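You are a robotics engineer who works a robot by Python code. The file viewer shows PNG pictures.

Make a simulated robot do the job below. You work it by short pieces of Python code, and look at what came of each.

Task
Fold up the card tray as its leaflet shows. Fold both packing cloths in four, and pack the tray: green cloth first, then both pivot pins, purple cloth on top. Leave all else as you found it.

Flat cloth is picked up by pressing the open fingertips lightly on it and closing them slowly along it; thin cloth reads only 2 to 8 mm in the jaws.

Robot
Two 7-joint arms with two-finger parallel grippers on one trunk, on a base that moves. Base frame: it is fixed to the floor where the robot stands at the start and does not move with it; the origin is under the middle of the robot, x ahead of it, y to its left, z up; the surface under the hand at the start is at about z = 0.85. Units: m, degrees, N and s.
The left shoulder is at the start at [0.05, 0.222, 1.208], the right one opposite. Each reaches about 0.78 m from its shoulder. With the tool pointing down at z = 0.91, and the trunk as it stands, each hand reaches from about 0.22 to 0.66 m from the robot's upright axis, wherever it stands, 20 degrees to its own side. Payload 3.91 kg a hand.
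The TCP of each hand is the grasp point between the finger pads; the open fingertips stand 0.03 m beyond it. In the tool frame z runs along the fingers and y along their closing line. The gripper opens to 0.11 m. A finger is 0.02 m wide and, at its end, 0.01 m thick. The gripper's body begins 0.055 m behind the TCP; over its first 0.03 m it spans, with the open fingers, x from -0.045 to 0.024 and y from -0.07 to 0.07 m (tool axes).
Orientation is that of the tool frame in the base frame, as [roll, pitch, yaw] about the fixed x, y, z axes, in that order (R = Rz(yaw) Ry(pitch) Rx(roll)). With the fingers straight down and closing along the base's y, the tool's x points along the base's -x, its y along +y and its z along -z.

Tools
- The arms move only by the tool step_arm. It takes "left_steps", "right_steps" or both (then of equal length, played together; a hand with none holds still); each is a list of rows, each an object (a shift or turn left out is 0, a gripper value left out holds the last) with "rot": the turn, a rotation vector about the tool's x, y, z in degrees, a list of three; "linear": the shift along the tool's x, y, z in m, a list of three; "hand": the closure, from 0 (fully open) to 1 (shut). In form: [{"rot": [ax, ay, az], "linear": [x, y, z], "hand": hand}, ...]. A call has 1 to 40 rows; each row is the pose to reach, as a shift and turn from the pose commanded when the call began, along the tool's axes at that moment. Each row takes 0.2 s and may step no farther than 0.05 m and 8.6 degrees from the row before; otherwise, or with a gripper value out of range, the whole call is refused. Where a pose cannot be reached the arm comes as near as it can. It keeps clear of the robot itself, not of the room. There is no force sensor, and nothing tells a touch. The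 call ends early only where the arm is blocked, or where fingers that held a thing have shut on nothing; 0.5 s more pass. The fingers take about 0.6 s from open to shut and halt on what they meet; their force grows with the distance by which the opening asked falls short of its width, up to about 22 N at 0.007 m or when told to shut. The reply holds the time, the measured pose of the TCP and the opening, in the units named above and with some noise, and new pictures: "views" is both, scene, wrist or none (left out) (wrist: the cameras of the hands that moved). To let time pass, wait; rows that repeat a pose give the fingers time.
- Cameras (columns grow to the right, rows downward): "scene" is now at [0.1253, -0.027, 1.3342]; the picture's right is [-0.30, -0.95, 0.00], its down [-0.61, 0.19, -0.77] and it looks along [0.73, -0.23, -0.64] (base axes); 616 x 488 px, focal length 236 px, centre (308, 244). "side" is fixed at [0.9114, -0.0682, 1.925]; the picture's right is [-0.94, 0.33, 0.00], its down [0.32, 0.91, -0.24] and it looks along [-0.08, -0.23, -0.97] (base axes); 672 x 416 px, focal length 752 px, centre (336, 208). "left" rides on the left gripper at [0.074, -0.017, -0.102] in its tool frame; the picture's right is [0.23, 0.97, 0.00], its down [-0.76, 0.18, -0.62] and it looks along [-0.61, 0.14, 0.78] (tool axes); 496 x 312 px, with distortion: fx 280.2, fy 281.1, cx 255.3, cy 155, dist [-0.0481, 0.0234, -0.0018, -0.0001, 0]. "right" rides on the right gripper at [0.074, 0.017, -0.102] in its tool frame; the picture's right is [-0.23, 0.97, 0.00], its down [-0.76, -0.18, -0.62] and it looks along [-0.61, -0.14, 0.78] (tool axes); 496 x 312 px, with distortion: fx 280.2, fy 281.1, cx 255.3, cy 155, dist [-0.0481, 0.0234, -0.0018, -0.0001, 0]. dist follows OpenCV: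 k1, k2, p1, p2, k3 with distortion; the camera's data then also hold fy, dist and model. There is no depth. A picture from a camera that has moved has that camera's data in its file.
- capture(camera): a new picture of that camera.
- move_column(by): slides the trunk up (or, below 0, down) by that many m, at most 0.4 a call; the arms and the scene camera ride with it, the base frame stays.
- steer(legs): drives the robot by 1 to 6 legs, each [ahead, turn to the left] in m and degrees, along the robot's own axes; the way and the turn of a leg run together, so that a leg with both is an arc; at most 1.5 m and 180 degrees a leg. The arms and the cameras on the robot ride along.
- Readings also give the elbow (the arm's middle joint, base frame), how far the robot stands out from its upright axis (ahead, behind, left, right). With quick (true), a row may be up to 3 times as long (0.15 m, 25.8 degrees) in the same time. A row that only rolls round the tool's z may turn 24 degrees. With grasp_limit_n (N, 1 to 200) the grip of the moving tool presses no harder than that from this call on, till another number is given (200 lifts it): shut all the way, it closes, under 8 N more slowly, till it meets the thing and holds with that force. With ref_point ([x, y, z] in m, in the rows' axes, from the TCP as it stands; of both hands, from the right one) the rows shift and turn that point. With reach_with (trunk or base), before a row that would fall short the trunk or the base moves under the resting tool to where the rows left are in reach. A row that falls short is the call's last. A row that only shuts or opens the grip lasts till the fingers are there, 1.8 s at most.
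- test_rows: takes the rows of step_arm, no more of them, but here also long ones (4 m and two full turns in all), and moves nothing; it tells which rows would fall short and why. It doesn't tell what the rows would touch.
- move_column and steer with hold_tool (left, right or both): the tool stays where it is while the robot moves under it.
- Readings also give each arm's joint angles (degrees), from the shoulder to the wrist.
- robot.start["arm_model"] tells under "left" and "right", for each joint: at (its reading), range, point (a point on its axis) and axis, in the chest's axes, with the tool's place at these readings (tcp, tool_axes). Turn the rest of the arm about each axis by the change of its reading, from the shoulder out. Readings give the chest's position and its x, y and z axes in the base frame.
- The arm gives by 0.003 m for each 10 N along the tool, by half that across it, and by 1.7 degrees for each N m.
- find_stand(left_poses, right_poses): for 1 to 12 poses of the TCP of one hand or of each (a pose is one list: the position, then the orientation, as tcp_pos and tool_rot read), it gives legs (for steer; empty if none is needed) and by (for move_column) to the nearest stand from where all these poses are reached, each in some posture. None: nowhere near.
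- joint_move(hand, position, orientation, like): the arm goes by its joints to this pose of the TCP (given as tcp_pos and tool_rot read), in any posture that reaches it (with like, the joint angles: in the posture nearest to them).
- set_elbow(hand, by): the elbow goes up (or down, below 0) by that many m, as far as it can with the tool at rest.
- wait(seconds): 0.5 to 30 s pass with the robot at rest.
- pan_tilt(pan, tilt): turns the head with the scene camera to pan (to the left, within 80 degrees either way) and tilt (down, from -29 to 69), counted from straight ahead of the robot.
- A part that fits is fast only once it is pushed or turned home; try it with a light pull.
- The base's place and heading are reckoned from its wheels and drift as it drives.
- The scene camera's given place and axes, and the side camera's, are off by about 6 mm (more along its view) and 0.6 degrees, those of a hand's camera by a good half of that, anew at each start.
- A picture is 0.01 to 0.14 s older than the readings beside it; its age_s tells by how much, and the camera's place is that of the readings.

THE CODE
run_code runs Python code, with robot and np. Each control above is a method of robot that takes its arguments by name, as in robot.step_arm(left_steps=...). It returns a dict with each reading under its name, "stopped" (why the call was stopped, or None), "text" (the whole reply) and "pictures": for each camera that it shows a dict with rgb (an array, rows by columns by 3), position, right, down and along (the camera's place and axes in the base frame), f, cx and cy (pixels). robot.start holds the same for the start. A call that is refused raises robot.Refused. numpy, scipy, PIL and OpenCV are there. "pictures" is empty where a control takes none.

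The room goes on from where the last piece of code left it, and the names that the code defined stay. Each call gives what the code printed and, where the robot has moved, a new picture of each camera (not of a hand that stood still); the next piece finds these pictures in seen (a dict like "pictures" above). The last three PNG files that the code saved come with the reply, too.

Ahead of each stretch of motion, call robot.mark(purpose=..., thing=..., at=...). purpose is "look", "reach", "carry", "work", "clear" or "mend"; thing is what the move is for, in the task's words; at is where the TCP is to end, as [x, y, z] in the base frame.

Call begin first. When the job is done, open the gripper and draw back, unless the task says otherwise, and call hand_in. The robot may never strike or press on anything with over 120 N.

Request:
begin()

```text
The code runs in /workdir/runs/start0.
time: 0.0
left_tcp_pos: [0.3928, 0.094, 1.048]
left_tool_rot: [-180.0, 0.0, 179.8]
left_finger_gap: 0.1101
left_joint angles: [85.1, 32.7, -78.6, 110.4, -90.8, 99.6, -102.9]
left_elbow: [0.31, 0.366, 1.1899]
right_tcp_pos: [0.4385, -0.3474, 1.0204]
right_tool_rot: [180.0, -0.1, 179.9]
right_finger_gap: 0.1101
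right_joint angles: [63.8, -23.5, 55.6, 99.6, 111.9, 115.2, 116.3]
right_elbow: [0.306, -0.119, 1.095]
trunk travel left (down, up): [-0.45, 0.032]
robot x, y, heading: [-0.002, 0.0031, -0.1]
stands out: [0.48, 0.29, 0.43, 0.42]
chest position: [-0.0, 0.0, 1.2084]
chest axes: [[1.0, 0.0, 0.0], [0.0, 1.0, 0.0], [0.0, 0.0, 1.0]]
head pan, tilt: [-17.6, 40.1]
at 0 s; pictures: scene, right, left, side
```

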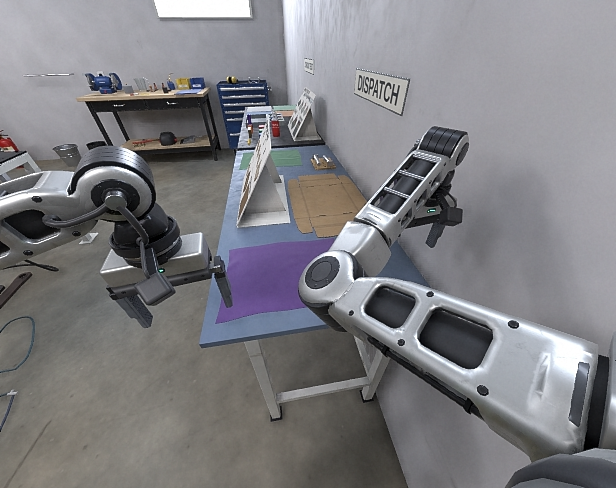

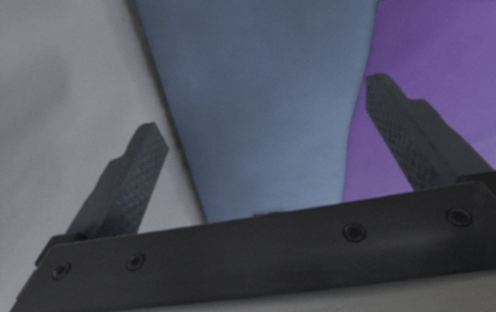

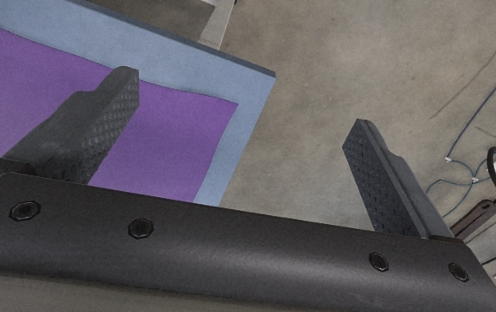

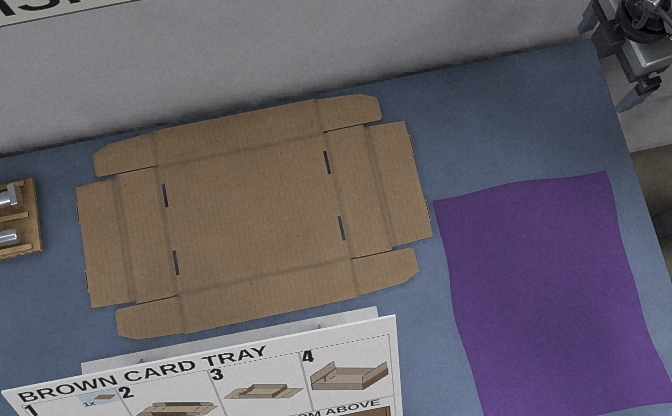

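```python
from PIL import Image
import cv2, json
print(robot.start.keys())
for k,v in robot.start['pictures'].items():
    print(k,{a:b for a,b in v.items() if a!='rgb'})
print(robot.start['arm_model'])
def save(img,name,s=2,crop=None):
    a=img
    if crop: a=a[crop[1]:crop[3],crop[0]:crop[2]]
    a=cv2.resize(a,None,fx=s,fy=s,interpolation=cv2.INTER_CUBIC)
    Image.fromarray(a).save(name)
P=robot.start['pictures']
save(P['side']['rgb'],'side.png',2.5)
save(P['scene']['rgb'],'scene.png',5,(190,80,430,360))
print([m for m in dir(robot) if not m.startswith('_')])
```

```text
dict_keys(['stopped', 'text', 'time', 'left_tcp_pos', 'left_tool_rot', 'left_finger_gap', 'left_joint angles', 'left_elbow', 'right_tcp_pos', 'right_tool_rot', 'right_finger_gap', 'right_joint angles', 'right_elbow', 'trunk travel left (down, up)', 'robot x, y, heading', 'stands out', 'chest position', 'chest axes', 'head pan, tilt', 'pictures', 'arm_model'])
scene {'position': array([ 0.1253, -0.027 ,  1.3342]), 'right': array([-0.3023, -0.9532,  0.    ]), 'down': array([-0.6137,  0.1947, -0.7652]), 'along': array([ 0.7294, -0.2313, -0.6438]), 'f': 235.9, 'cx': 308.0, 'cy': 244.0, 'age_s': 0.087}
right {'position': array([ 0.3645, -0.3306,  1.1217]), 'right': array([0.2312, 0.9729, 0.0011]), 'down': array([ 0.7611, -0.1816,  0.6227]), 'along': array([ 0.606 , -0.1432, -0.7824]), 'f': 280.2, 'cx': 255.3, 'cy': 155.0, 'fy': 281.1, 'dist': array([-0.0481,  0.0234, -0.0018, -0.0001,  0.    ]), 'model': 'radial', 'age_s': 0.083}
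left {'position': array([0.3196, 0.0774, 1.1493]), 'right': array([-2.229e-01,  9.748e-01,  9.000e-04]), 'down': array([0.762 , 0.1736, 0.6239]), 'along': array([ 0.608 ,  0.1398, -0.7814]), 'f': 280.2, 'cx': 255.3, 'cy': 155.0, 'fy': 281.1, 'dist': array([-0.0481,  0.0234, -0.0018, -0.0001,  0.    ]), 'model': 'radial', 'age_s': 0.089}
side {'position': array([ 0.9114, -0.0682,  1.925 ]), 'right': array([-0.9426,  0.334 ,  0.    ]), 'down': array([ 0.3238,  0.9139, -0.2449]), 'along': array([-0.0818, -0.2309, -0.9695]), 'f': 752.0, 'cx': 336.0, 'cy': 208.0, 'age_s': 0.104}
{'left': {'at': [85.14, 32.69, -78.62, 110.37, -90.81, 99.63, -102.95], 'range': [[-66.0, 170.0], [-23.0, 147.0], [-147.0, 147.0], [2.0, 144.0], [-164.0, 164.0], [-115.0, 115.0], [-172.0, 172.0]], 'point': [[0.05, 0.1578, 0.0], [0.05, 0.2222, 0.0], [0.1249, 0.2705, -0.0064], [0.3104, 0.3665, -0.0182], [0.3501, 0.2823, -0.0031], [0.3928, 0.094, 0.0296], [0.3928, 0.094, -0.0254]], 'axis': [[0.0, -1.0, 0.0], [0.0848, 0.0, 0.9964], [-0.8386, -0.5401, 0.0714], [0.0231, -0.1661, -0.9858], [-0.2184, 0.9615, -0.1671], [0.9752, 0.2215, -0.0001], [0.0002, -0.0001, 1.0]], 'slides': [False, False, False, False, False, False, False], 'tcp': [0.3928, 0.094, -0.1604], 'tool_axes': [[-1.0, 0.0027, 0.0002], [0.0027, 1.0, 0.0001], [-0.0002, 0.0001, -1.0]]}, 'right': {'at': [63.77, -23.5, 55.58, 99.64, 111.92, 115.16, 116.28], 'range': [[-66.0, 170.0], [-23.0, 147.0], [-147.0, 147.0], [2.0, 144.0], [-164.0, 164.0], [-115.0, 115.0], [-172.0, 172.0]], 'point': [[0.05, -0.1578, 0.0], [0.05, -0.2222, 0.0], [0.1234, -0.1866, -0.0362], [0.3057, -0.1187, -0.1134], [0.3606, -0.1883, -0.081], [0.4388, -0.3474, 0.0021], [0.4387, -0.3474, -0.0529]], 'axis': [[0.0, -1.0, 0.0], [-0.4419, 0.0, -0.8971], [0.8227, 0.3987, -0.4053], [-0.1624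, -0.5183, -0.8396], [0.3994, -0.8126, 0.4244], [0.8977, 0.4407, -0.001], [-0.0013, 0.0003, -1.0]], 'slides': [False, False, False, False, False, False, False], 'tcp': [0.4386, -0.3474, -0.1879], 'tool_axes': [[-1.0, 0.0023, 0.0013], [0.0023, 1.0, 0.0003], [-0.0013, 0.0003, -1.0]]}}
['Refused', 'start']
at 0 s; pictures: side.png, scene.png
```

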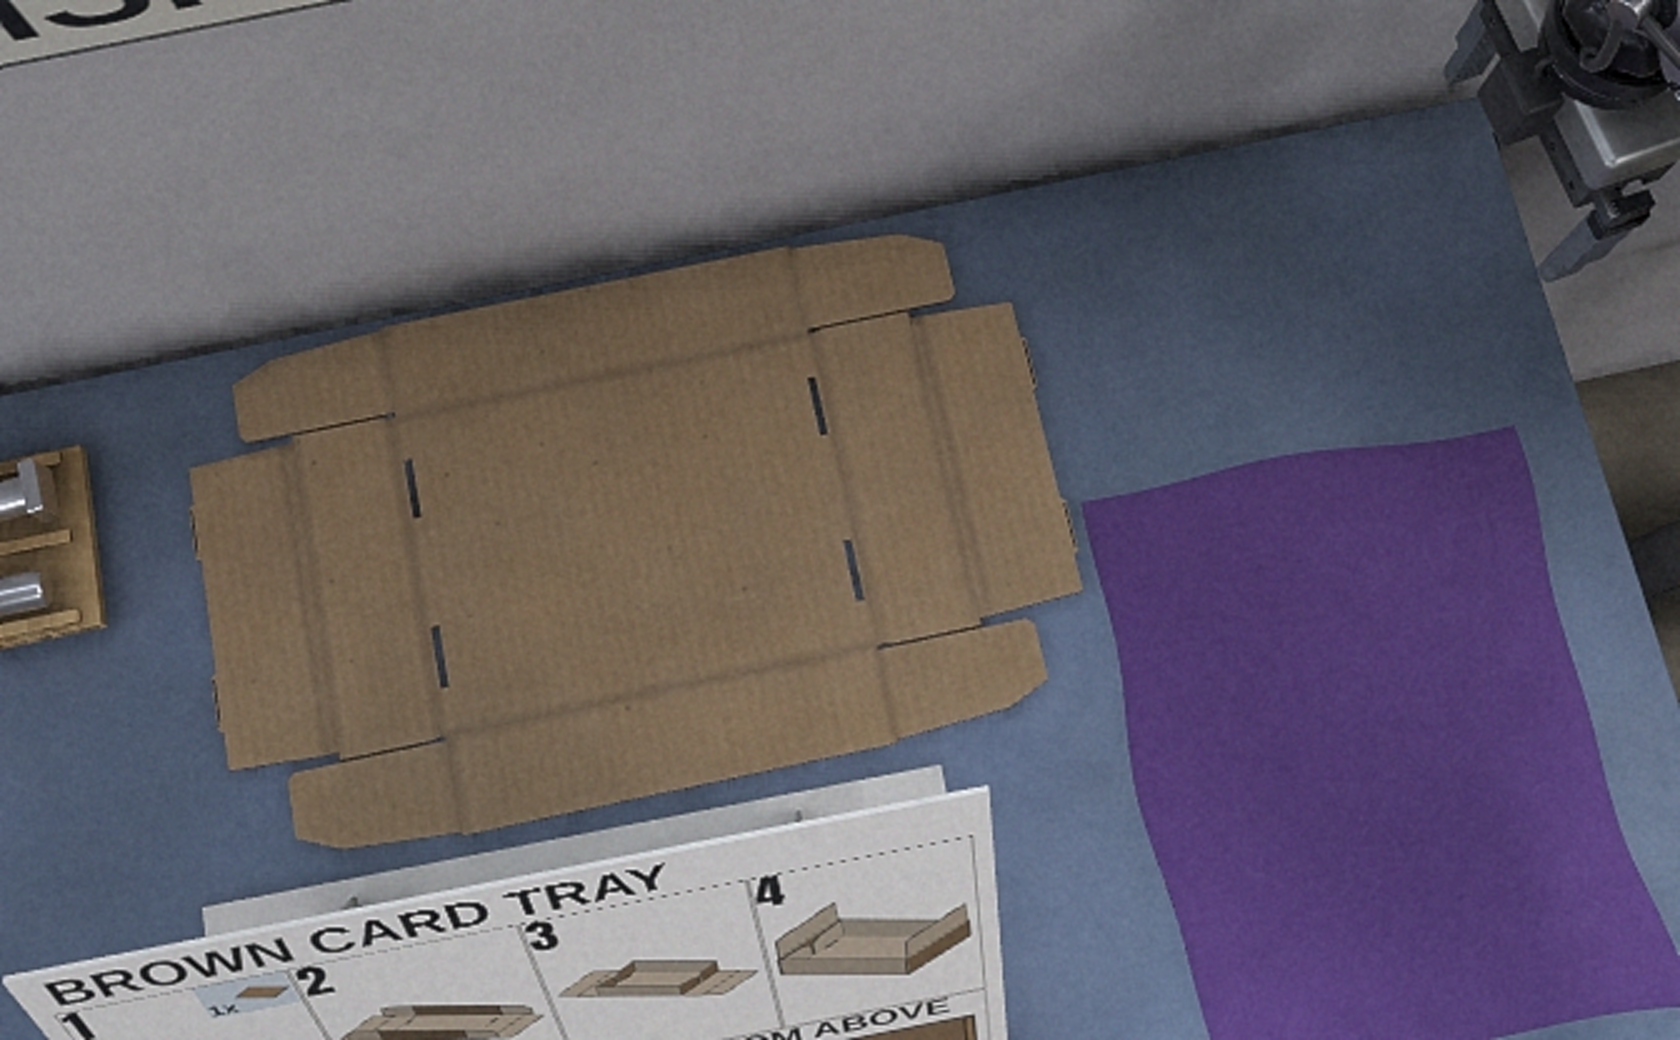

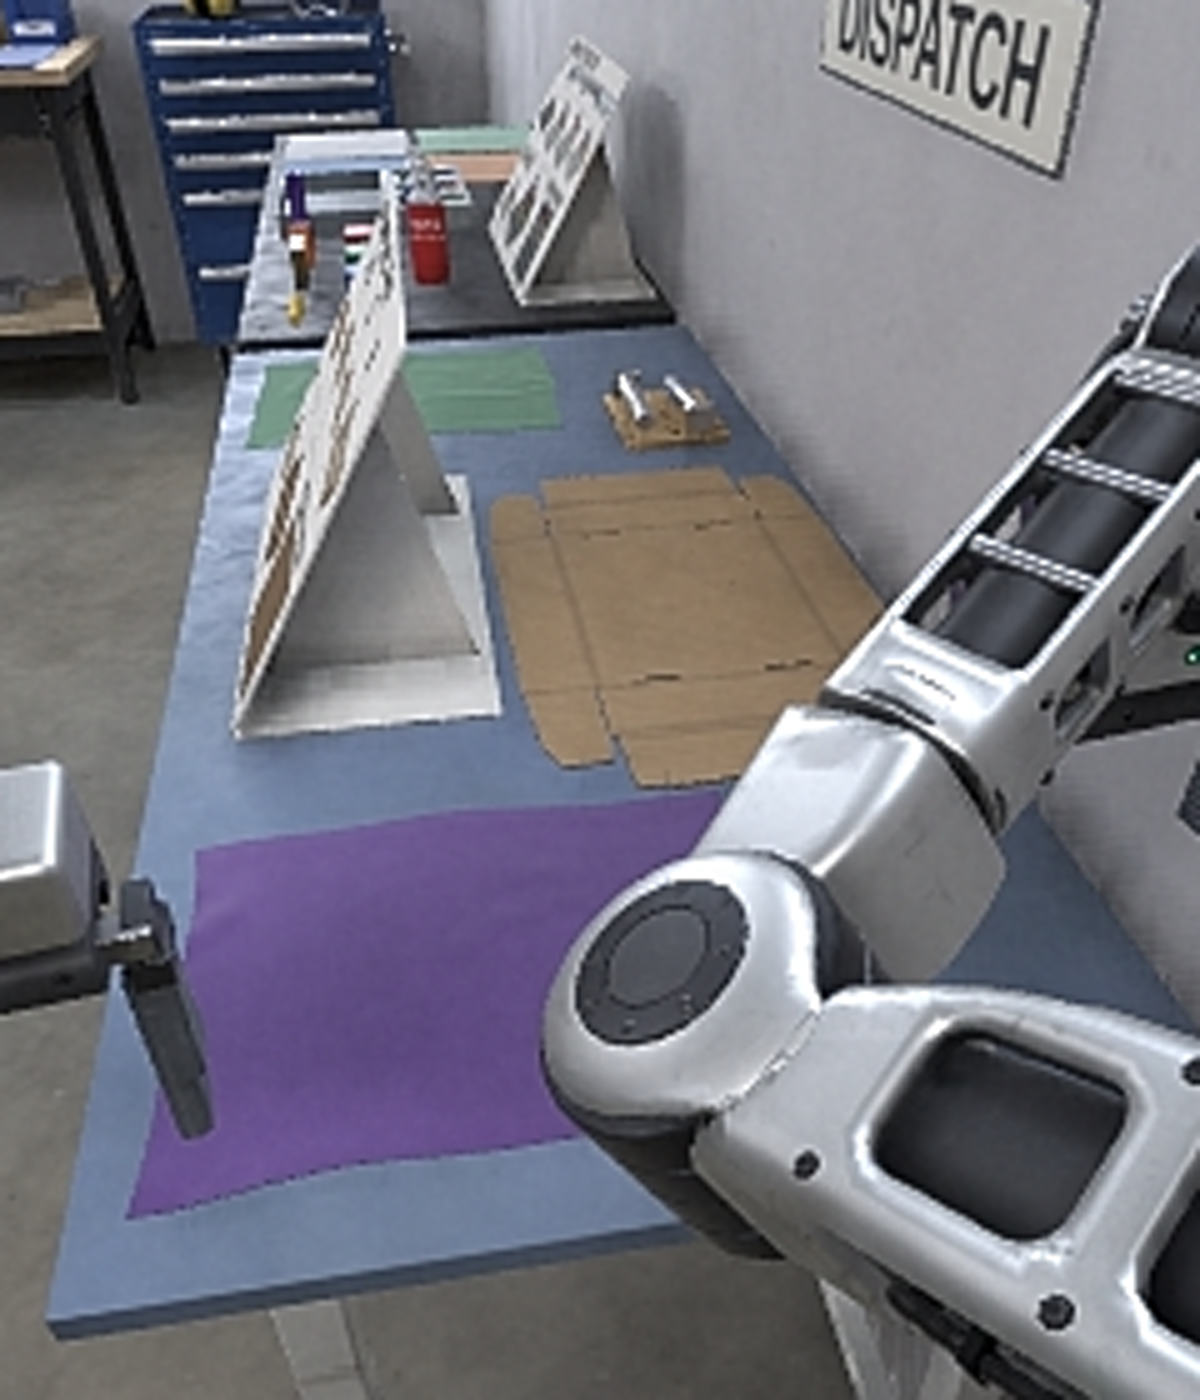

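```python
def ray(c,u,v):
    if 'dist' in c and c['dist'] is not None:
        K=np.array([[c['f'],0,c['cx']],[0,c.get('fy',c['f']),c['cy']],[0,0,1]])
        x,y=cv2.undistortPoints(np.array([[[u,v]]],float),K,np.array(c['dist']))[0,0]
    else:
        x,y=(u-c['cx'])/c['f'],(v-c['cy'])/c['f']
    d=x*np.array(c['right'])+y*np.array(c['down'])+np.array(c['along'])
    return np.array(c['position']),d/np.linalg.norm(d)
def onz(c,u,v,z=0.85):
    o,d=ray(c,u,v); return o+d*(z-o[2])/d[2]
def proj(c,p):
    p=np.atleast_2d(np.array(p,float))-np.array(c['position'])
    X=np.stack([p@c['right'],p@c['down'],p@c['along']],1)
    x,y=X[:,0]/X[:,2],X[:,1]/X[:,2]
    if 'dist' in c and c['dist'] is not None:
        k1,k2,p1,p2,k3=c['dist']; r2=x*x+y*y
        f=1+k1*r2+k2*r2**2+k3*r2**3
        x,y=x*f+2*p1*x*y+p2*(r2+2*x*x), y*f+p1*(r2+2*y*y)+2*p2*x*y
    return np.stack([c['f']*x+c['cx'],c.get('fy',c['f'])*y+c['cy']],1)
def tri(obs):
    A=np.zeros((3,3));b=np.zeros(3)
    for c,u,v in obs:
        o,d=ray(c,u,v);M=np.eye(3)-np.outer(d,d);A+=M;b+=M@o
    p=np.linalg.solve(A,b)
    return p,[np.round(proj(c,p)[0]-[u,v],1) for c,u,v in obs]
np.set_printoptions(precision=4,suppress=True,linewidth=160)
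S=P['side'];C=P['scene']
def s_(x,y): return ((x+.5)/2.5-.5,(y+.5)/2.5-.5)
def c_(x,y): return (190+(x+.5)/5-.5,80+(y+.5)/5-.5)
for n,p in dict(tabcorner=(1478,98),tabback=(0,395),tabend=(1680,710),cl1=(1083,502),cl2=(1514,427),cl3=(1680,1000),
   f1=(393,414),f2=(811,331),f3=(879,648),f4=(442,740),e1=(191,469),e2=(229,769),e3=(1010,303),e4=(1081,592),w1=(385,326),w2=(790,248),w3=(897,742),w4=(463,834),st1=(203,908),st2=(941,766),rack1=(80,446),rack2=(105,627)).items():
    print(n,onz(S,*s_(*p)))
for n,p in dict(tabc=(48,1322),tabfar=(235,352),tabfar2=(675,323),cl=(128,1218),cl2=(195,852),st1=(235,738),st2=(500,713),st3=(466,476),g1=(247,448),g2=(563,427),g3=(538,348),g4=(267,366),e4=(637,786),e2=(541,481),e1=(720,467),rack=(627,449),rack2=(730,438)).items():
    print(n,onz(C,*c_(*p)))
print(tri([(S,*s_(1081,592)),(C,*c_(637,786))]))
print(tri([(S,*s_(229,769)),(C,*c_(541,481))]))
print(tri([(S,*s_(941,766)),(C,*c_(500,713))]))
print(tri([(S,*s_(988,788)),(C,*c_(405,342))]))
print(tri([(S,*s_(3,976)),(C,*c_(390,175))]))
def topdown(c,x0,x1,y0,y1,res=0.001,z=0.85):
    xs=np.arange(x0,x1,res);ys=np.arange(y1,y0,-res)
    X,Y=np.meshgrid(xs,ys)
    uv=proj(c,np.stack([X.ravel(),Y.ravel(),np.full(X.size,z)],1)).astype(np.float32)
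    return cv2.remap(c['rgb'],uv[:,0].reshape(X.shape),uv[:,1].reshape(X.shape),cv2.INTER_CUBIC)
Image.fromarray(topdown(C,0.2,2.0,-0.9,0.2,0.00125)).save('td.png')
Image.fromarray(topdown(S,0.2,2.0,-0.9,0.2,0.00125)).save('td2.png')
```

```text
tabcorner [ 0.354  -0.4481  0.85  ]
tabback [ 1.2702 -0.566   0.85  ]
tabend [ 0.4032 -0.0572  0.85  ]
cl1 [ 0.6819 -0.2872  0.85  ]
cl2 [ 0.4223 -0.2444  0.85  ]
cl3 [0.4738 0.0893 0.85  ]
f1 [ 1.0512 -0.4758  0.85  ]
f2 [ 0.7981 -0.4419  0.85  ]
f3 [ 0.8252 -0.2451  0.85  ]
f4 [ 1.0793 -0.2784  0.85  ]
e1 [ 1.1739 -0.483   0.85  ]
e2 [ 1.1986 -0.3031  0.85  ]
e3 [ 0.6782 -0.4185  0.85  ]
e4 [ 0.7027 -0.2369  0.85  ]
w1 [ 1.0402 -0.5311  0.85  ]
w2 [ 0.7925 -0.497   0.85  ]
w3 [ 0.834  -0.1903  0.85  ]
w4 [ 1.0833 -0.2233  0.85  ]
st1 [ 1.2325 -0.2326  0.85  ]
st2 [ 0.815 -0.169  0.85 ]
rack1 [ 1.2326 -0.5189  0.85  ]
rack2 [ 1.2453 -0.4071  0.85  ]
tabc [0.4297 0.1185 0.85  ]
tabfar [ 1.6476 -0.0561  0.85  ]
tabfar2 [ 1.5893 -0.603   0.85  ]
cl [0.4706 0.0854 0.85  ]
cl2 [0.7207 0.042  0.85  ]
st1 [0.8357 0.0086 0.85  ]
st2 [ 0.8094 -0.1748  0.85  ]
st3 [ 1.2127 -0.2425  0.85  ]
g1 [ 1.3473 -0.0442  0.85  ]
g2 [ 1.3027 -0.3682  0.85  ]
g3 [ 1.5505 -0.4099  0.85  ]
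g4 [ 1.5863 -0.0881  0.85  ]
e4 [ 0.7001 -0.2405  0.85  ]
e2 [ 1.1793 -0.3093  0.85  ]
e1 [ 1.1573 -0.4876  0.85  ]
rack [ 1.2273 -0.414   0.85  ]
rack2 [ 1.2219 -0.5253  0.85  ]
(array([ 0.702 , -0.2391,  0.8484]), [array([-0.2, -1.4]), array([-0.6,  0.1])])
(array([ 1.2007, -0.3101,  0.8398]), [array([-0.4, -3.4]), array([-0.9,  0.2])])
(array([ 0.8142, -0.1725,  0.8466]), [array([-0.5, -2.3]), array([-0.9,  0.2])])
(array([ 0.8219, -0.1321,  1.1086]), [array([-0.6, -2.8]), array([-1. ,  0.1])])
(array([ 1.241 , -0.1976,  1.1103]), [array([-0.6, -3.8]), array([-0.9,  0.1])])
at 0 s; pictures: td.png, td2.png
```

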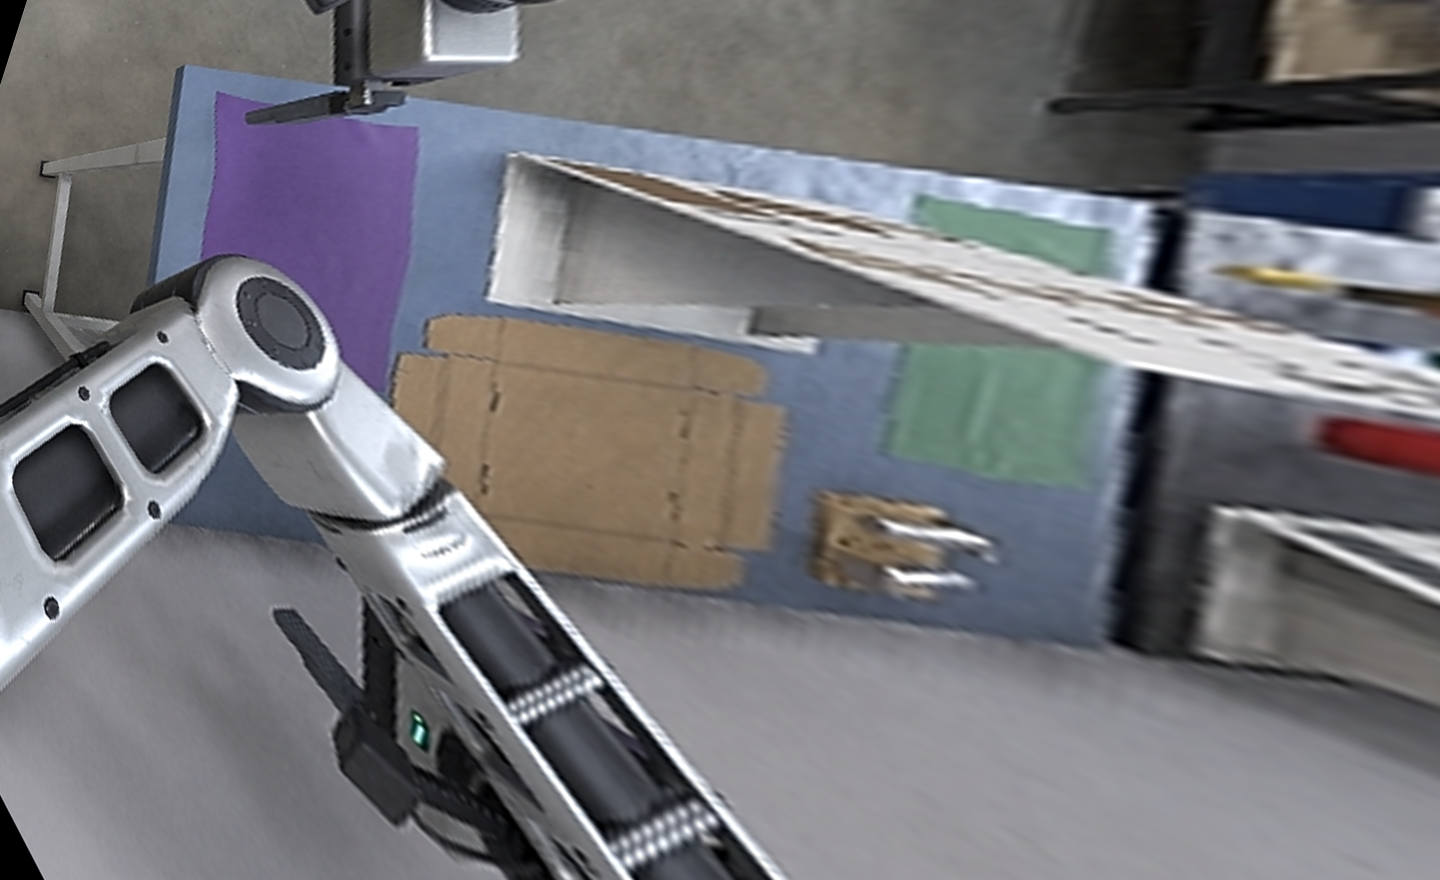

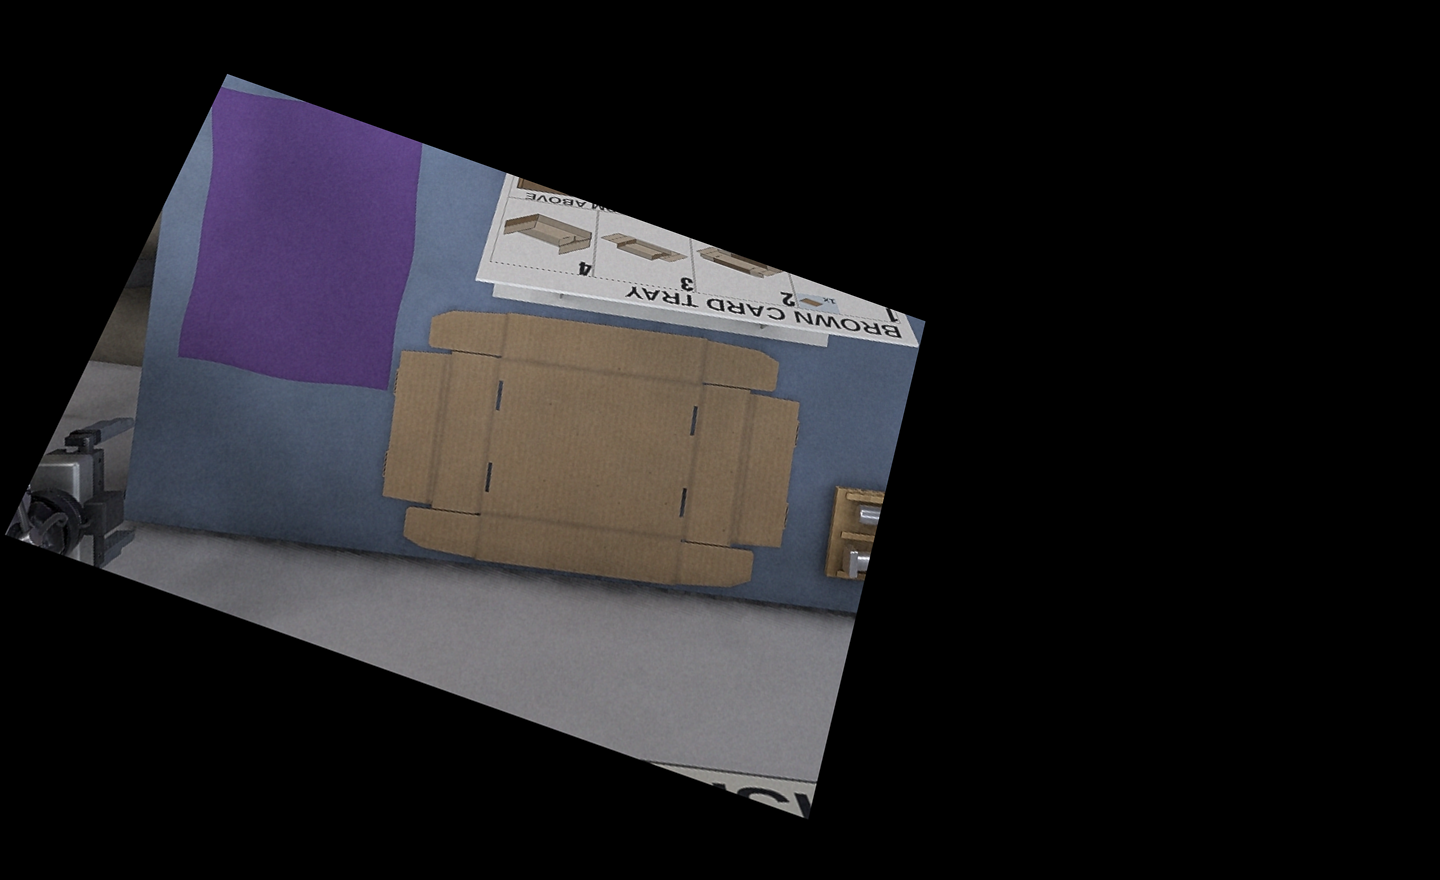

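```python
def avg(cam,n=8):
    L=[robot.capture(camera=cam)['pictures'][cam] for i in range(n)]
    c=dict(L[-1]); c['rgb']=np.clip(np.mean([l['rgb'].astype(float) for l in L],0)+.5,0,255).astype(np.uint8)
    for k in ['position','right','down','along']: c[k]=np.mean([l[k] for l in L],0)
    return c
S0=avg('side',10); C0=avg('scene',10)
TH=np.radians(-7.5); TO=np.array([0.354,-0.448,0])
RT=np.array([[np.cos(TH),-np.sin(TH),0],[np.sin(TH),np.cos(TH),0],[0,0,1]])
def t2w(p): return np.array(p,float)@RT.T+TO
def w2t(p): return (np.array(p,float)-TO)@RT
def rect(c,u0,u1,v0,v1,res=0.0005,z=0.85,grid=0.05,f=None):
    f=f or t2w
    us=np.arange(u0,u1,res);vs=np.arange(v1,v0,-res)
    U,V=np.meshgrid(us,vs)
    uv=proj(c,f(np.stack([U.ravel(),V.ravel(),np.full(U.size,z)],1))).astype(np.float32)
    im=cv2.remap(c['rgb'],uv[:,0].reshape(U.shape),uv[:,1].reshape(U.shape),cv2.INTER_CUBIC)
    im=np.ascontiguousarray(im)
    if grid:
        for u in np.arange(np.ceil(u0/grid)*grid,u1,grid):
            x=int(round((u-u0)/res)); cv2.putText(im,'%.2f'%u,(x-15,12),0,0.4,(255,255,0),1)
            for v in np.arange(np.ceil(v0/grid)*grid,v1,grid):
                y=int(round((v1-v)/res)); cv2.drawMarker(im,(x,y),(255,255,0),cv2.MARKER_CROSS,7,1)
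        for v in np.arange(np.ceil(v0/grid)*grid,v1,grid):
            y=int(round((v1-v)/res)); cv2.putText(im,'%.2f'%v,(2,y+4),0,0.4,(255,255,0),1)
    return im
def gain(im,g=1.5): return np.clip(im.astype(float)*g,0,255).astype(np.uint8)
Image.fromarray(gain(rect(S0,0.28,0.92,-0.02,0.38,0.0004,0.853))).save('a.png')
Image.fromarray(rect(C0,0.28,0.92,-0.02,0.38,0.0004,0.853)).save('b.png')
# leaflet plane
A=np.array([1.241,-0.1976,1.1103]);B=np.array([0.8219,-0.1321,1.1086]);Bb=np.array([0.8357,0.0086,0.855])
ex=(B-A);W=np.linalg.norm(ex);ex/=W;ey=Bb-B;ey-=ex*(ey@ex);H=np.linalg.norm(ey);ey/=H
X,Y=np.meshgrid(np.arange(-.01,W+.01,.0003),np.arange(-.01,0.2,.0003))
uv=proj(S0,A+X.reshape(-1,1)*ex+Y.reshape(-1,1)*ey).astype(np.float32)
Image.fromarray(gain(cv2.remap(S0['rgb'],uv[:,0].reshape(X.shape),uv[:,1].reshape(X.shape),cv2.INTER_CUBIC),1.3)).save('c.png')
print(w2t(A),w2t(B),w2t(Bb))
for p in [(276,417),(367,398)]: print('foot',w2t(onz(C0,*p,0)))
print(w2t([0,0,0]))
print(robot.test_rows(right_steps=[{"linear":[-0.1,0.1,0]}]))
```

```text
[0.8467 0.364  1.1103] [0.4227 0.3743 1.1086] [0.418  0.5156 0.855 ]
foot [0.0641 0.4786 0.    ]
foot [0.0634 0.0297 0.    ]
[-0.4094  0.398   0.    ]
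{'stopped': None, 'text': 'right hand would fall short: row 1 (row 1: joint 2, 6 at its end (1 is at the shoulder); short by 0.136 m and 0.0 degrees; another posture of the arm reaches the last pose; with reach_with the robot looks for a place from which the rows are in reach)', 'right hand would fall short': 'row 1 (row 1: joint 2, 6 at its end (1 is at the shoulder); short by 0.136 m and 0.0 degrees; another posture of the arm reaches the last pose; with reach_with the robot looks for a place from which the rows are in reach)', 'pictures': {}}
at 0 s; pictures: scene, side, a.png, b.png, c.png
```

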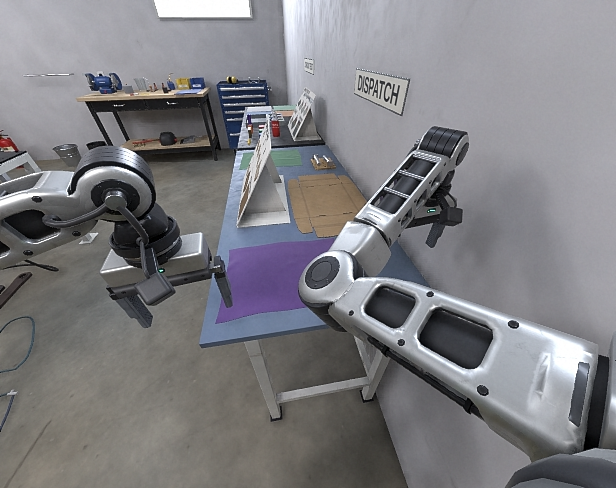

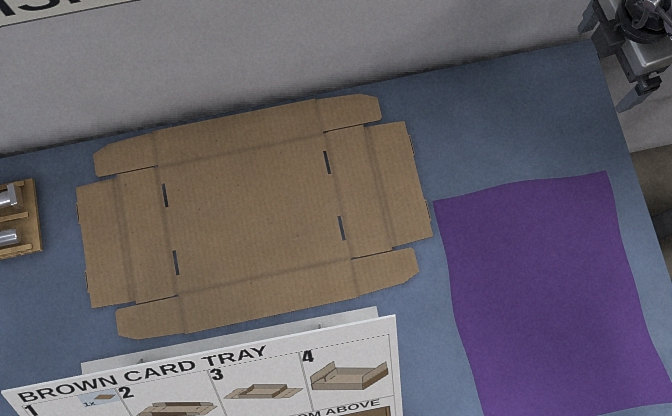

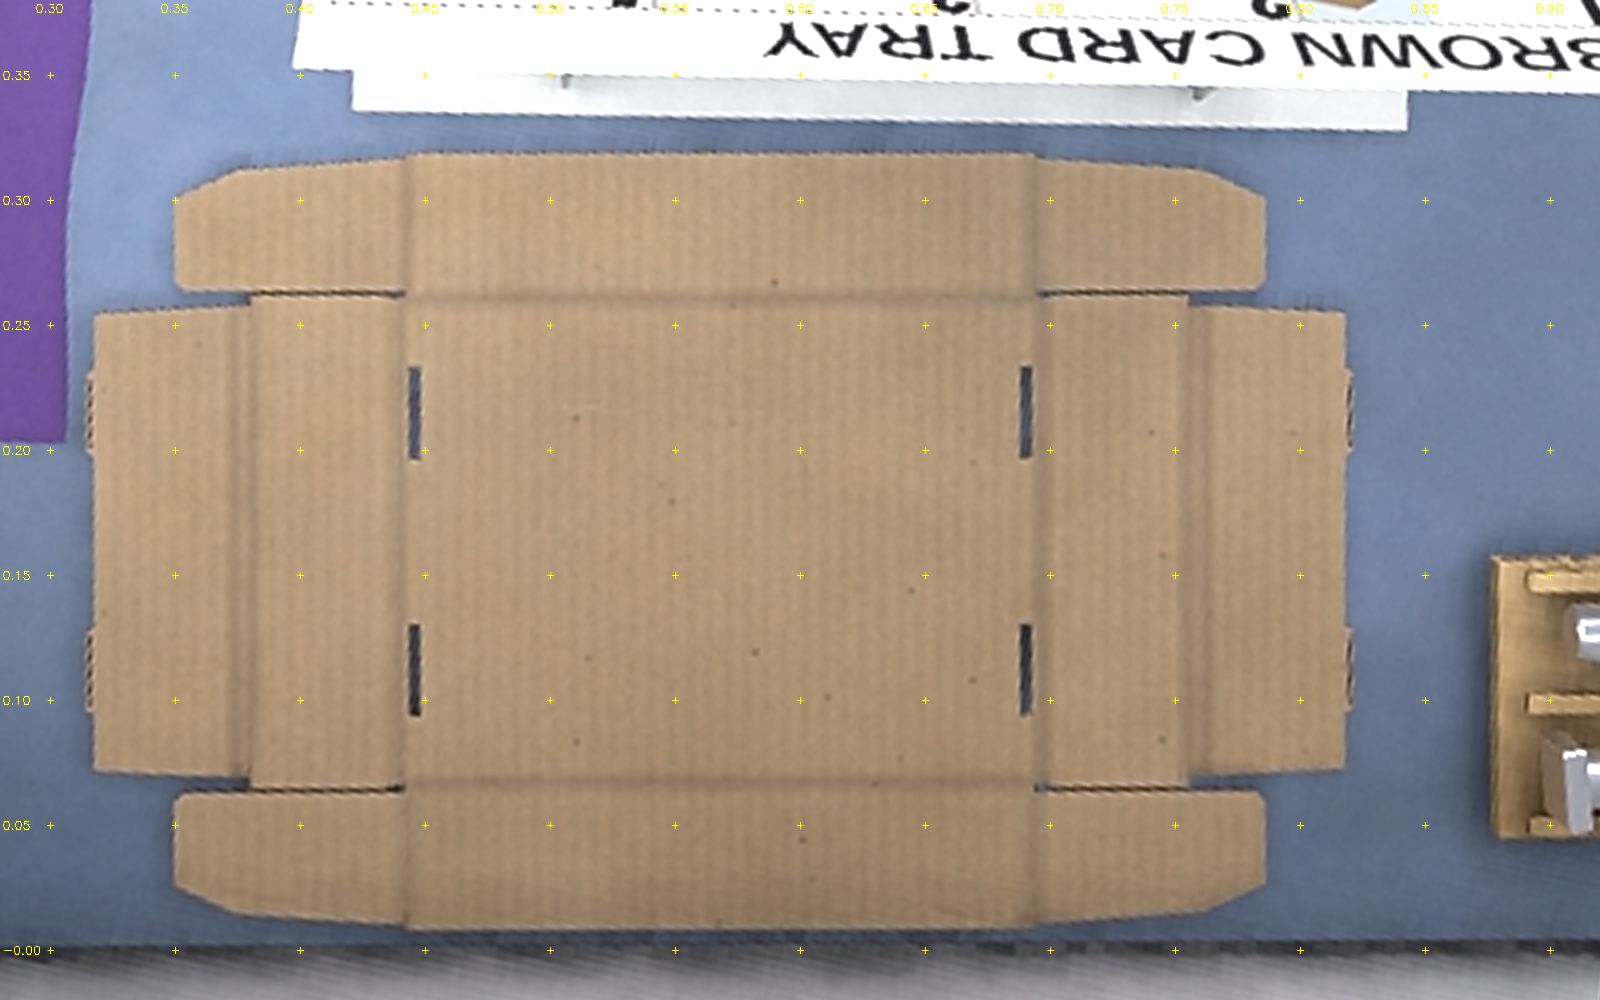

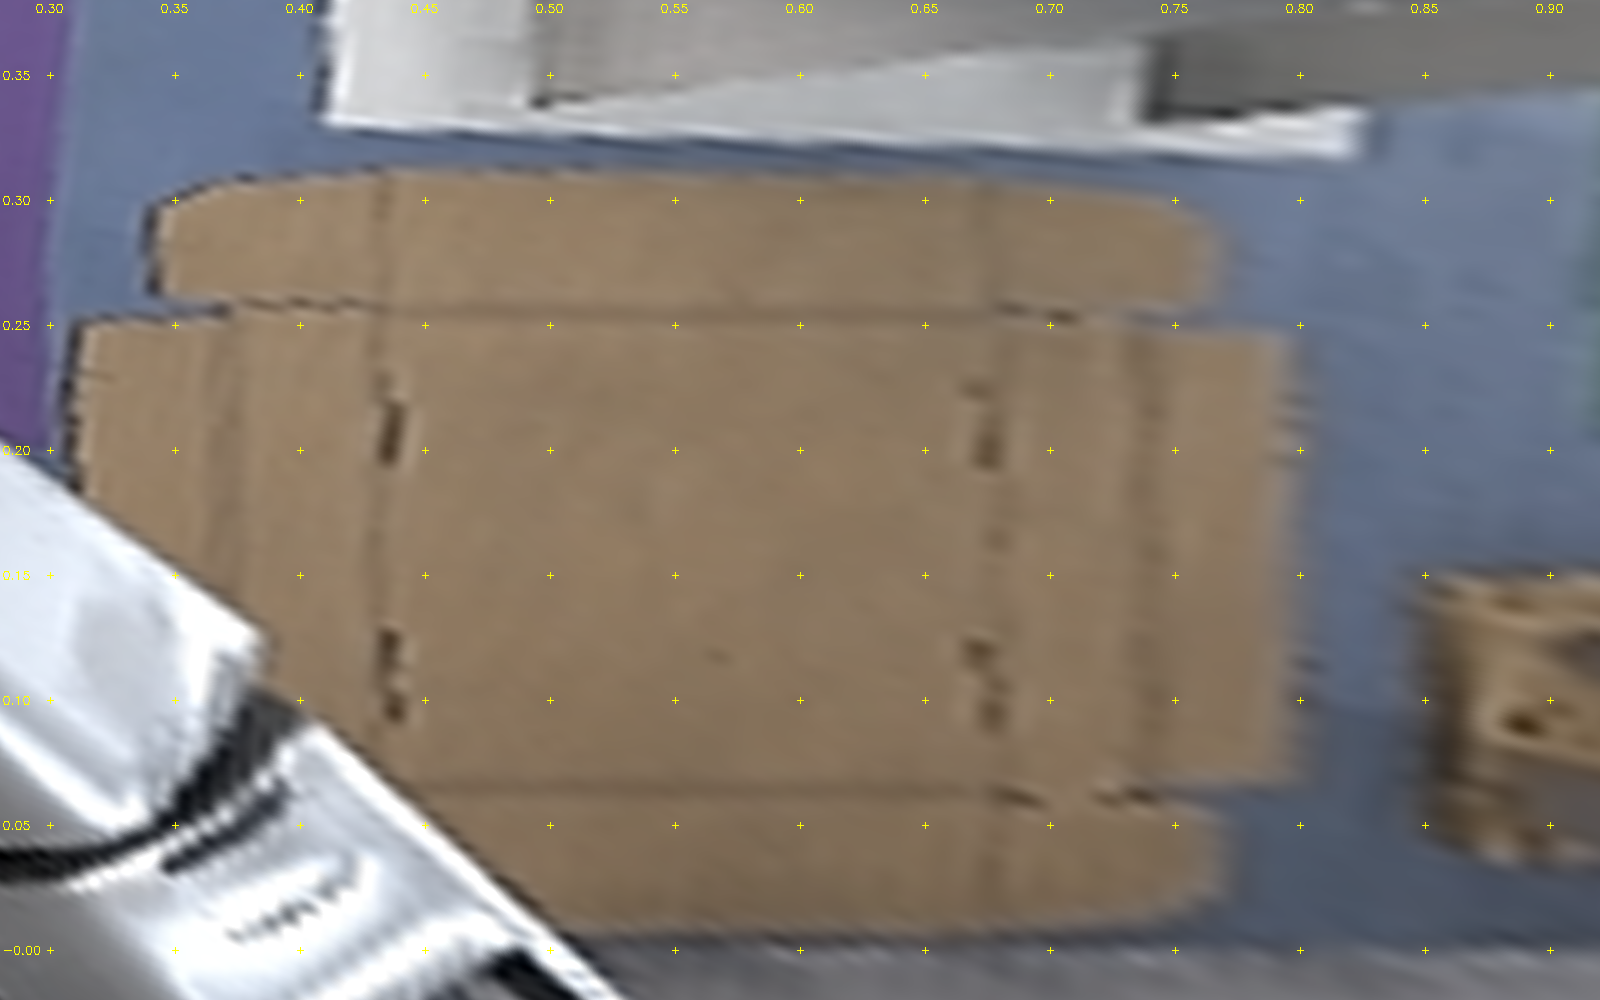

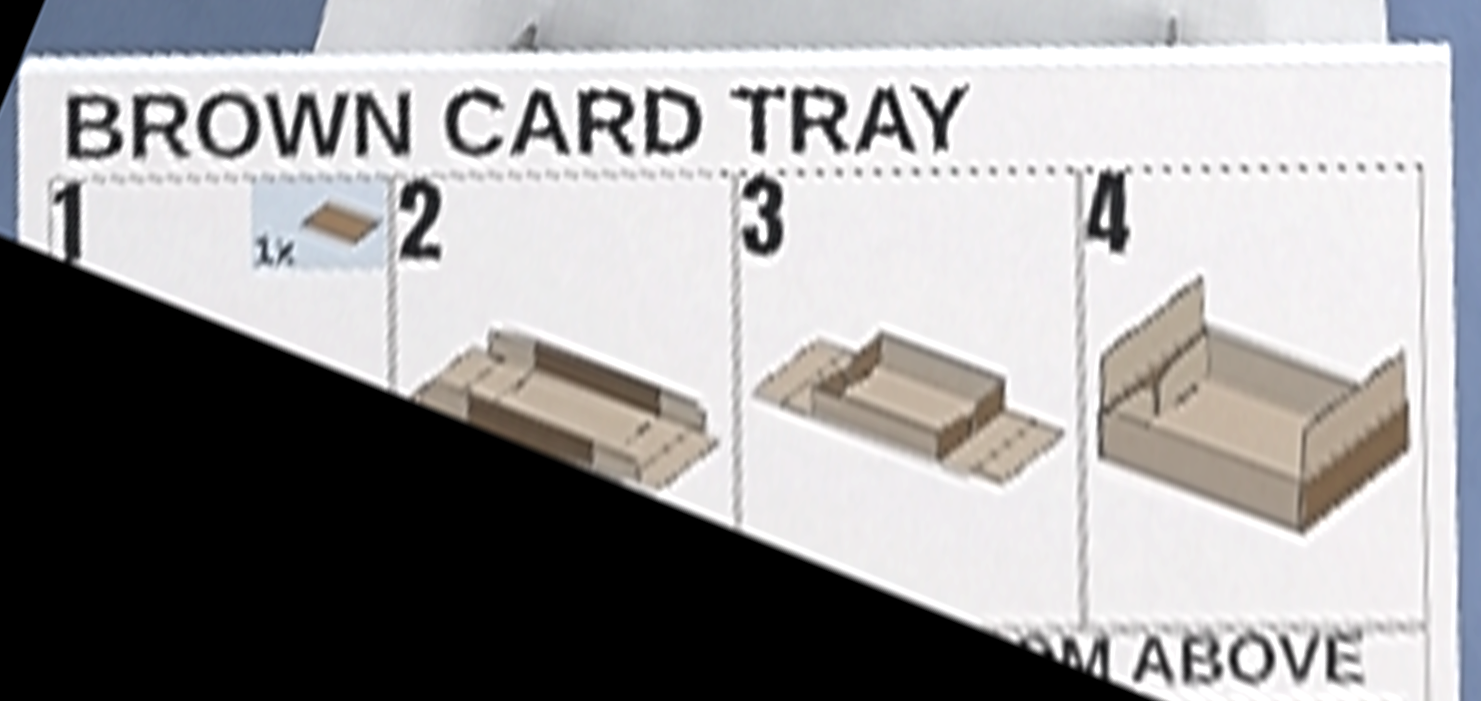

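```python
robot.mark(purpose="look",thing="floor and table corner",at=[0.393,0.094,1.048])
r=robot.pan_tilt(pan=15,tilt=65)
C1=r['pictures']['scene']
print({k:v for k,v in C1.items() if k!='rgb'})
save(C1['rgb'],'a.png',2)
```

```text
{'position': array([0.1012, 0.0163, 1.3006]), 'right': array([ 0.258 , -0.9661,  0.    ]), 'down': array([-0.875 , -0.2337, -0.424 ]), 'along': array([ 0.4097,  0.1094, -0.9056]), 'f': 235.9, 'cx': 308.0, 'cy': 244.0, 'age_s': 0.073}
at 1 s; pictures: scene, side, a.png
```

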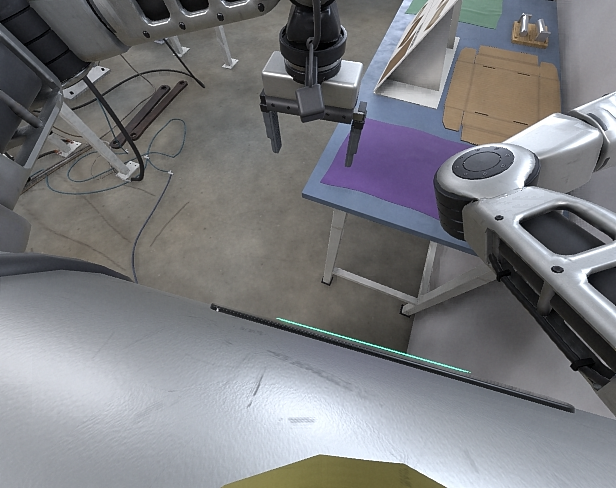

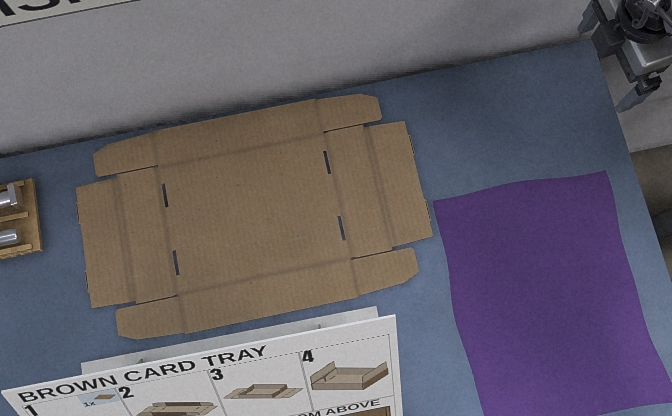

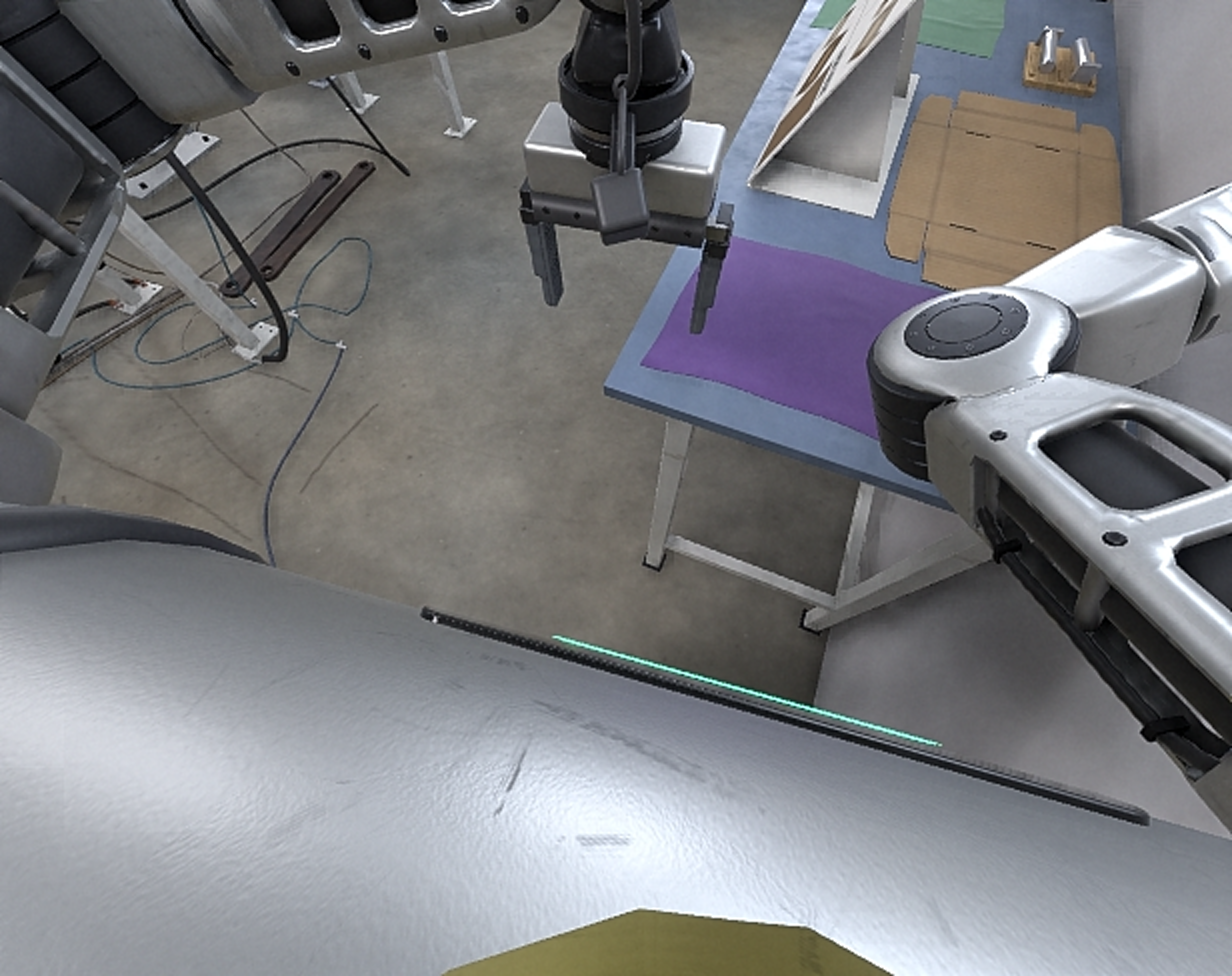

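```python
for n,p in dict(foot=(128,171),foot2=(70,147),foot3=(230,63),foot4=(92,75),bar=(118,146),bar2=(183,85),cable=(171,173),cable2=(135,280),loop=(182,125),tl=(326,284),tr=(405,313),cut=(308,333),cut2=(210,303),cut3=(410,362),wallb=(408,352)).items():
    q=onz(C1,*p,0); print(n,q,w2t(q))
print(onz(C1,308,333,0.25), w2t(onz(C1,302,194)))
from scipy.spatial.transform import Rotation as Ro
from scipy.optimize import least_squares
AM=robot.start['arm_model']
def rodr(a,t):
    K=np.array([[0,-a[2],a[1]],[a[2],0,-a[0]],[-a[1],a[0],0]]); return np.eye(3)+np.sin(t)*K+(1-np.cos(t))*K@K
AMn={h:dict(at=np.array(m['at']),rng=np.array(m['range']),pt=np.array(m['point']),ax=np.array([np.array(a)/np.linalg.norm(a) for a in m['axis']]),tcp=np.array(m['tcp']),R=Ro.from_matrix(np.array(m['tool_axes']).T).as_matrix()) for h,m in AM.items()}
def fk(h,q):
    m=AMn[h];R=np.eye(3);t=np.zeros(3);pts=[];axs=[]
    for i in range(7):
        pts.append(R@m['pt'][i]+t);axs.append(R@m['ax'][i])
        Ri=rodr(m['ax'][i],np.radians(q[i]-m['at'][i]))
        t=t+R@(m['pt'][i]-Ri@m['pt'][i]);R=R@Ri
    return R@m['tcp']+t,R@m['R'],np.array(pts),np.array(axs)
for h in ['left','right']:
    p,R,pts,ax=fk(h,np.zeros(7)); print(h,p,'\n',R,'\n',pts,'\n',ax)
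Image.fromarray(rect(C1,-0.8,1.6,-0.1,2.0,0.002,0.0,0.2)).save('a.png')
Image.fromarray(rect(C0,-0.8,2.4,-0.1,2.4,0.0025,0.0,0.2)).save('b.png')
```

```text
foot [0.9134 1.5596 0.    ] [0.2926 2.0634 0.    ]
foot2 [1.0068 2.1154 0.    ] [0.3127 2.6267 0.    ]
foot3 [2.333  1.3794 0.    ] [1.7236 2.0701 0.    ]
foot4 [1.8307 2.5262 0.    ] [1.0759 3.1415 0.    ]
bar [1.1093 1.7718 0.    ] [0.4591 2.2994 0.    ]
bar2 [1.9116 1.6506 0.    ] [1.2703 2.2839 0.    ]
cable [0.9759 1.2547 0.    ] [0.3943 1.7693 0.    ]
cable2 [0.2178 1.0648 0.    ] [-0.3325  1.4821  0.    ]
loop [1.4424 1.4139 0.    ] [0.836 1.988 0.   ]
tl [0.4751 0.0111 0.    ] [0.0602 0.4709 0.    ]
tr [ 0.4294 -0.4337  0.    ] [0.0729 0.0241 0.    ]
cut [0.1983 0.0422 0.    ] [-0.2183  0.4657  0.    ]
cut2 [0.2088 0.5978 0.    ] [-0.2805  1.0179  0.    ]
cut3 [ 0.1984 -0.4785  0.    ] [-0.1502 -0.0506  0.    ]
wallb [ 0.2413 -0.4652  0.    ] [-0.1095 -0.0318  0.    ]
[0.1797 0.0372 0.25  ] [-0.0021  0.5703  0.85  ]
left [ 0.0498  0.2223 -0.7756] 
 [[-1.     -0.     -0.0002]
 [-0.      1.      0.0001]
 [ 0.0002  0.0001 -1.    ]] 
 [[ 0.05    0.1578  0.    ]
 [ 0.05    0.2222  0.    ]
 [ 0.05    0.2222 -0.0894]
 [ 0.0699  0.2223 -0.2976]
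 [ 0.0498  0.2223 -0.3897]
 [ 0.0498  0.2223 -0.5856]
 [ 0.0498  0.2223 -0.6406]] 
 [[ 0.     -1.      0.    ]
 [ 1.      0.     -0.0001]
 [ 0.0001  0.      1.    ]
 [ 0.0001 -1.     -0.    ]
 [ 0.0001 -0.      1.    ]
 [ 0.     -1.     -0.    ]
 [ 0.0002 -0.0001  1.    ]]
right [ 0.0501 -0.2222 -0.7756] 
 [[-1.      0.0001  0.    ]
 [ 0.0001  1.      0.    ]
 [-0.      0.     -1.    ]] 
 [[ 0.05   -0.1578  0.    ]
 [ 0.05   -0.2222  0.    ]
 [ 0.05   -0.2222 -0.0892]
 [ 0.07   -0.2222 -0.2976]
 [ 0.05   -0.2222 -0.3898]
 [ 0.05   -0.2222 -0.5856]
 [ 0.05   -0.2221 -0.6406]] 
 [[ 0.     -1.      0.    ]
 [-1.      0.     -0.0001]
 [ 0.0001 -0.0001 -1.    ]
 [-0.0001 -1.      0.    ]
 [ 0.     -0.     -1.    ]
 [-0.0001 -1.      0.    ]
 [ 0.      0.     -1.    ]]
at 1 s; pictures: a.png, b.png
```

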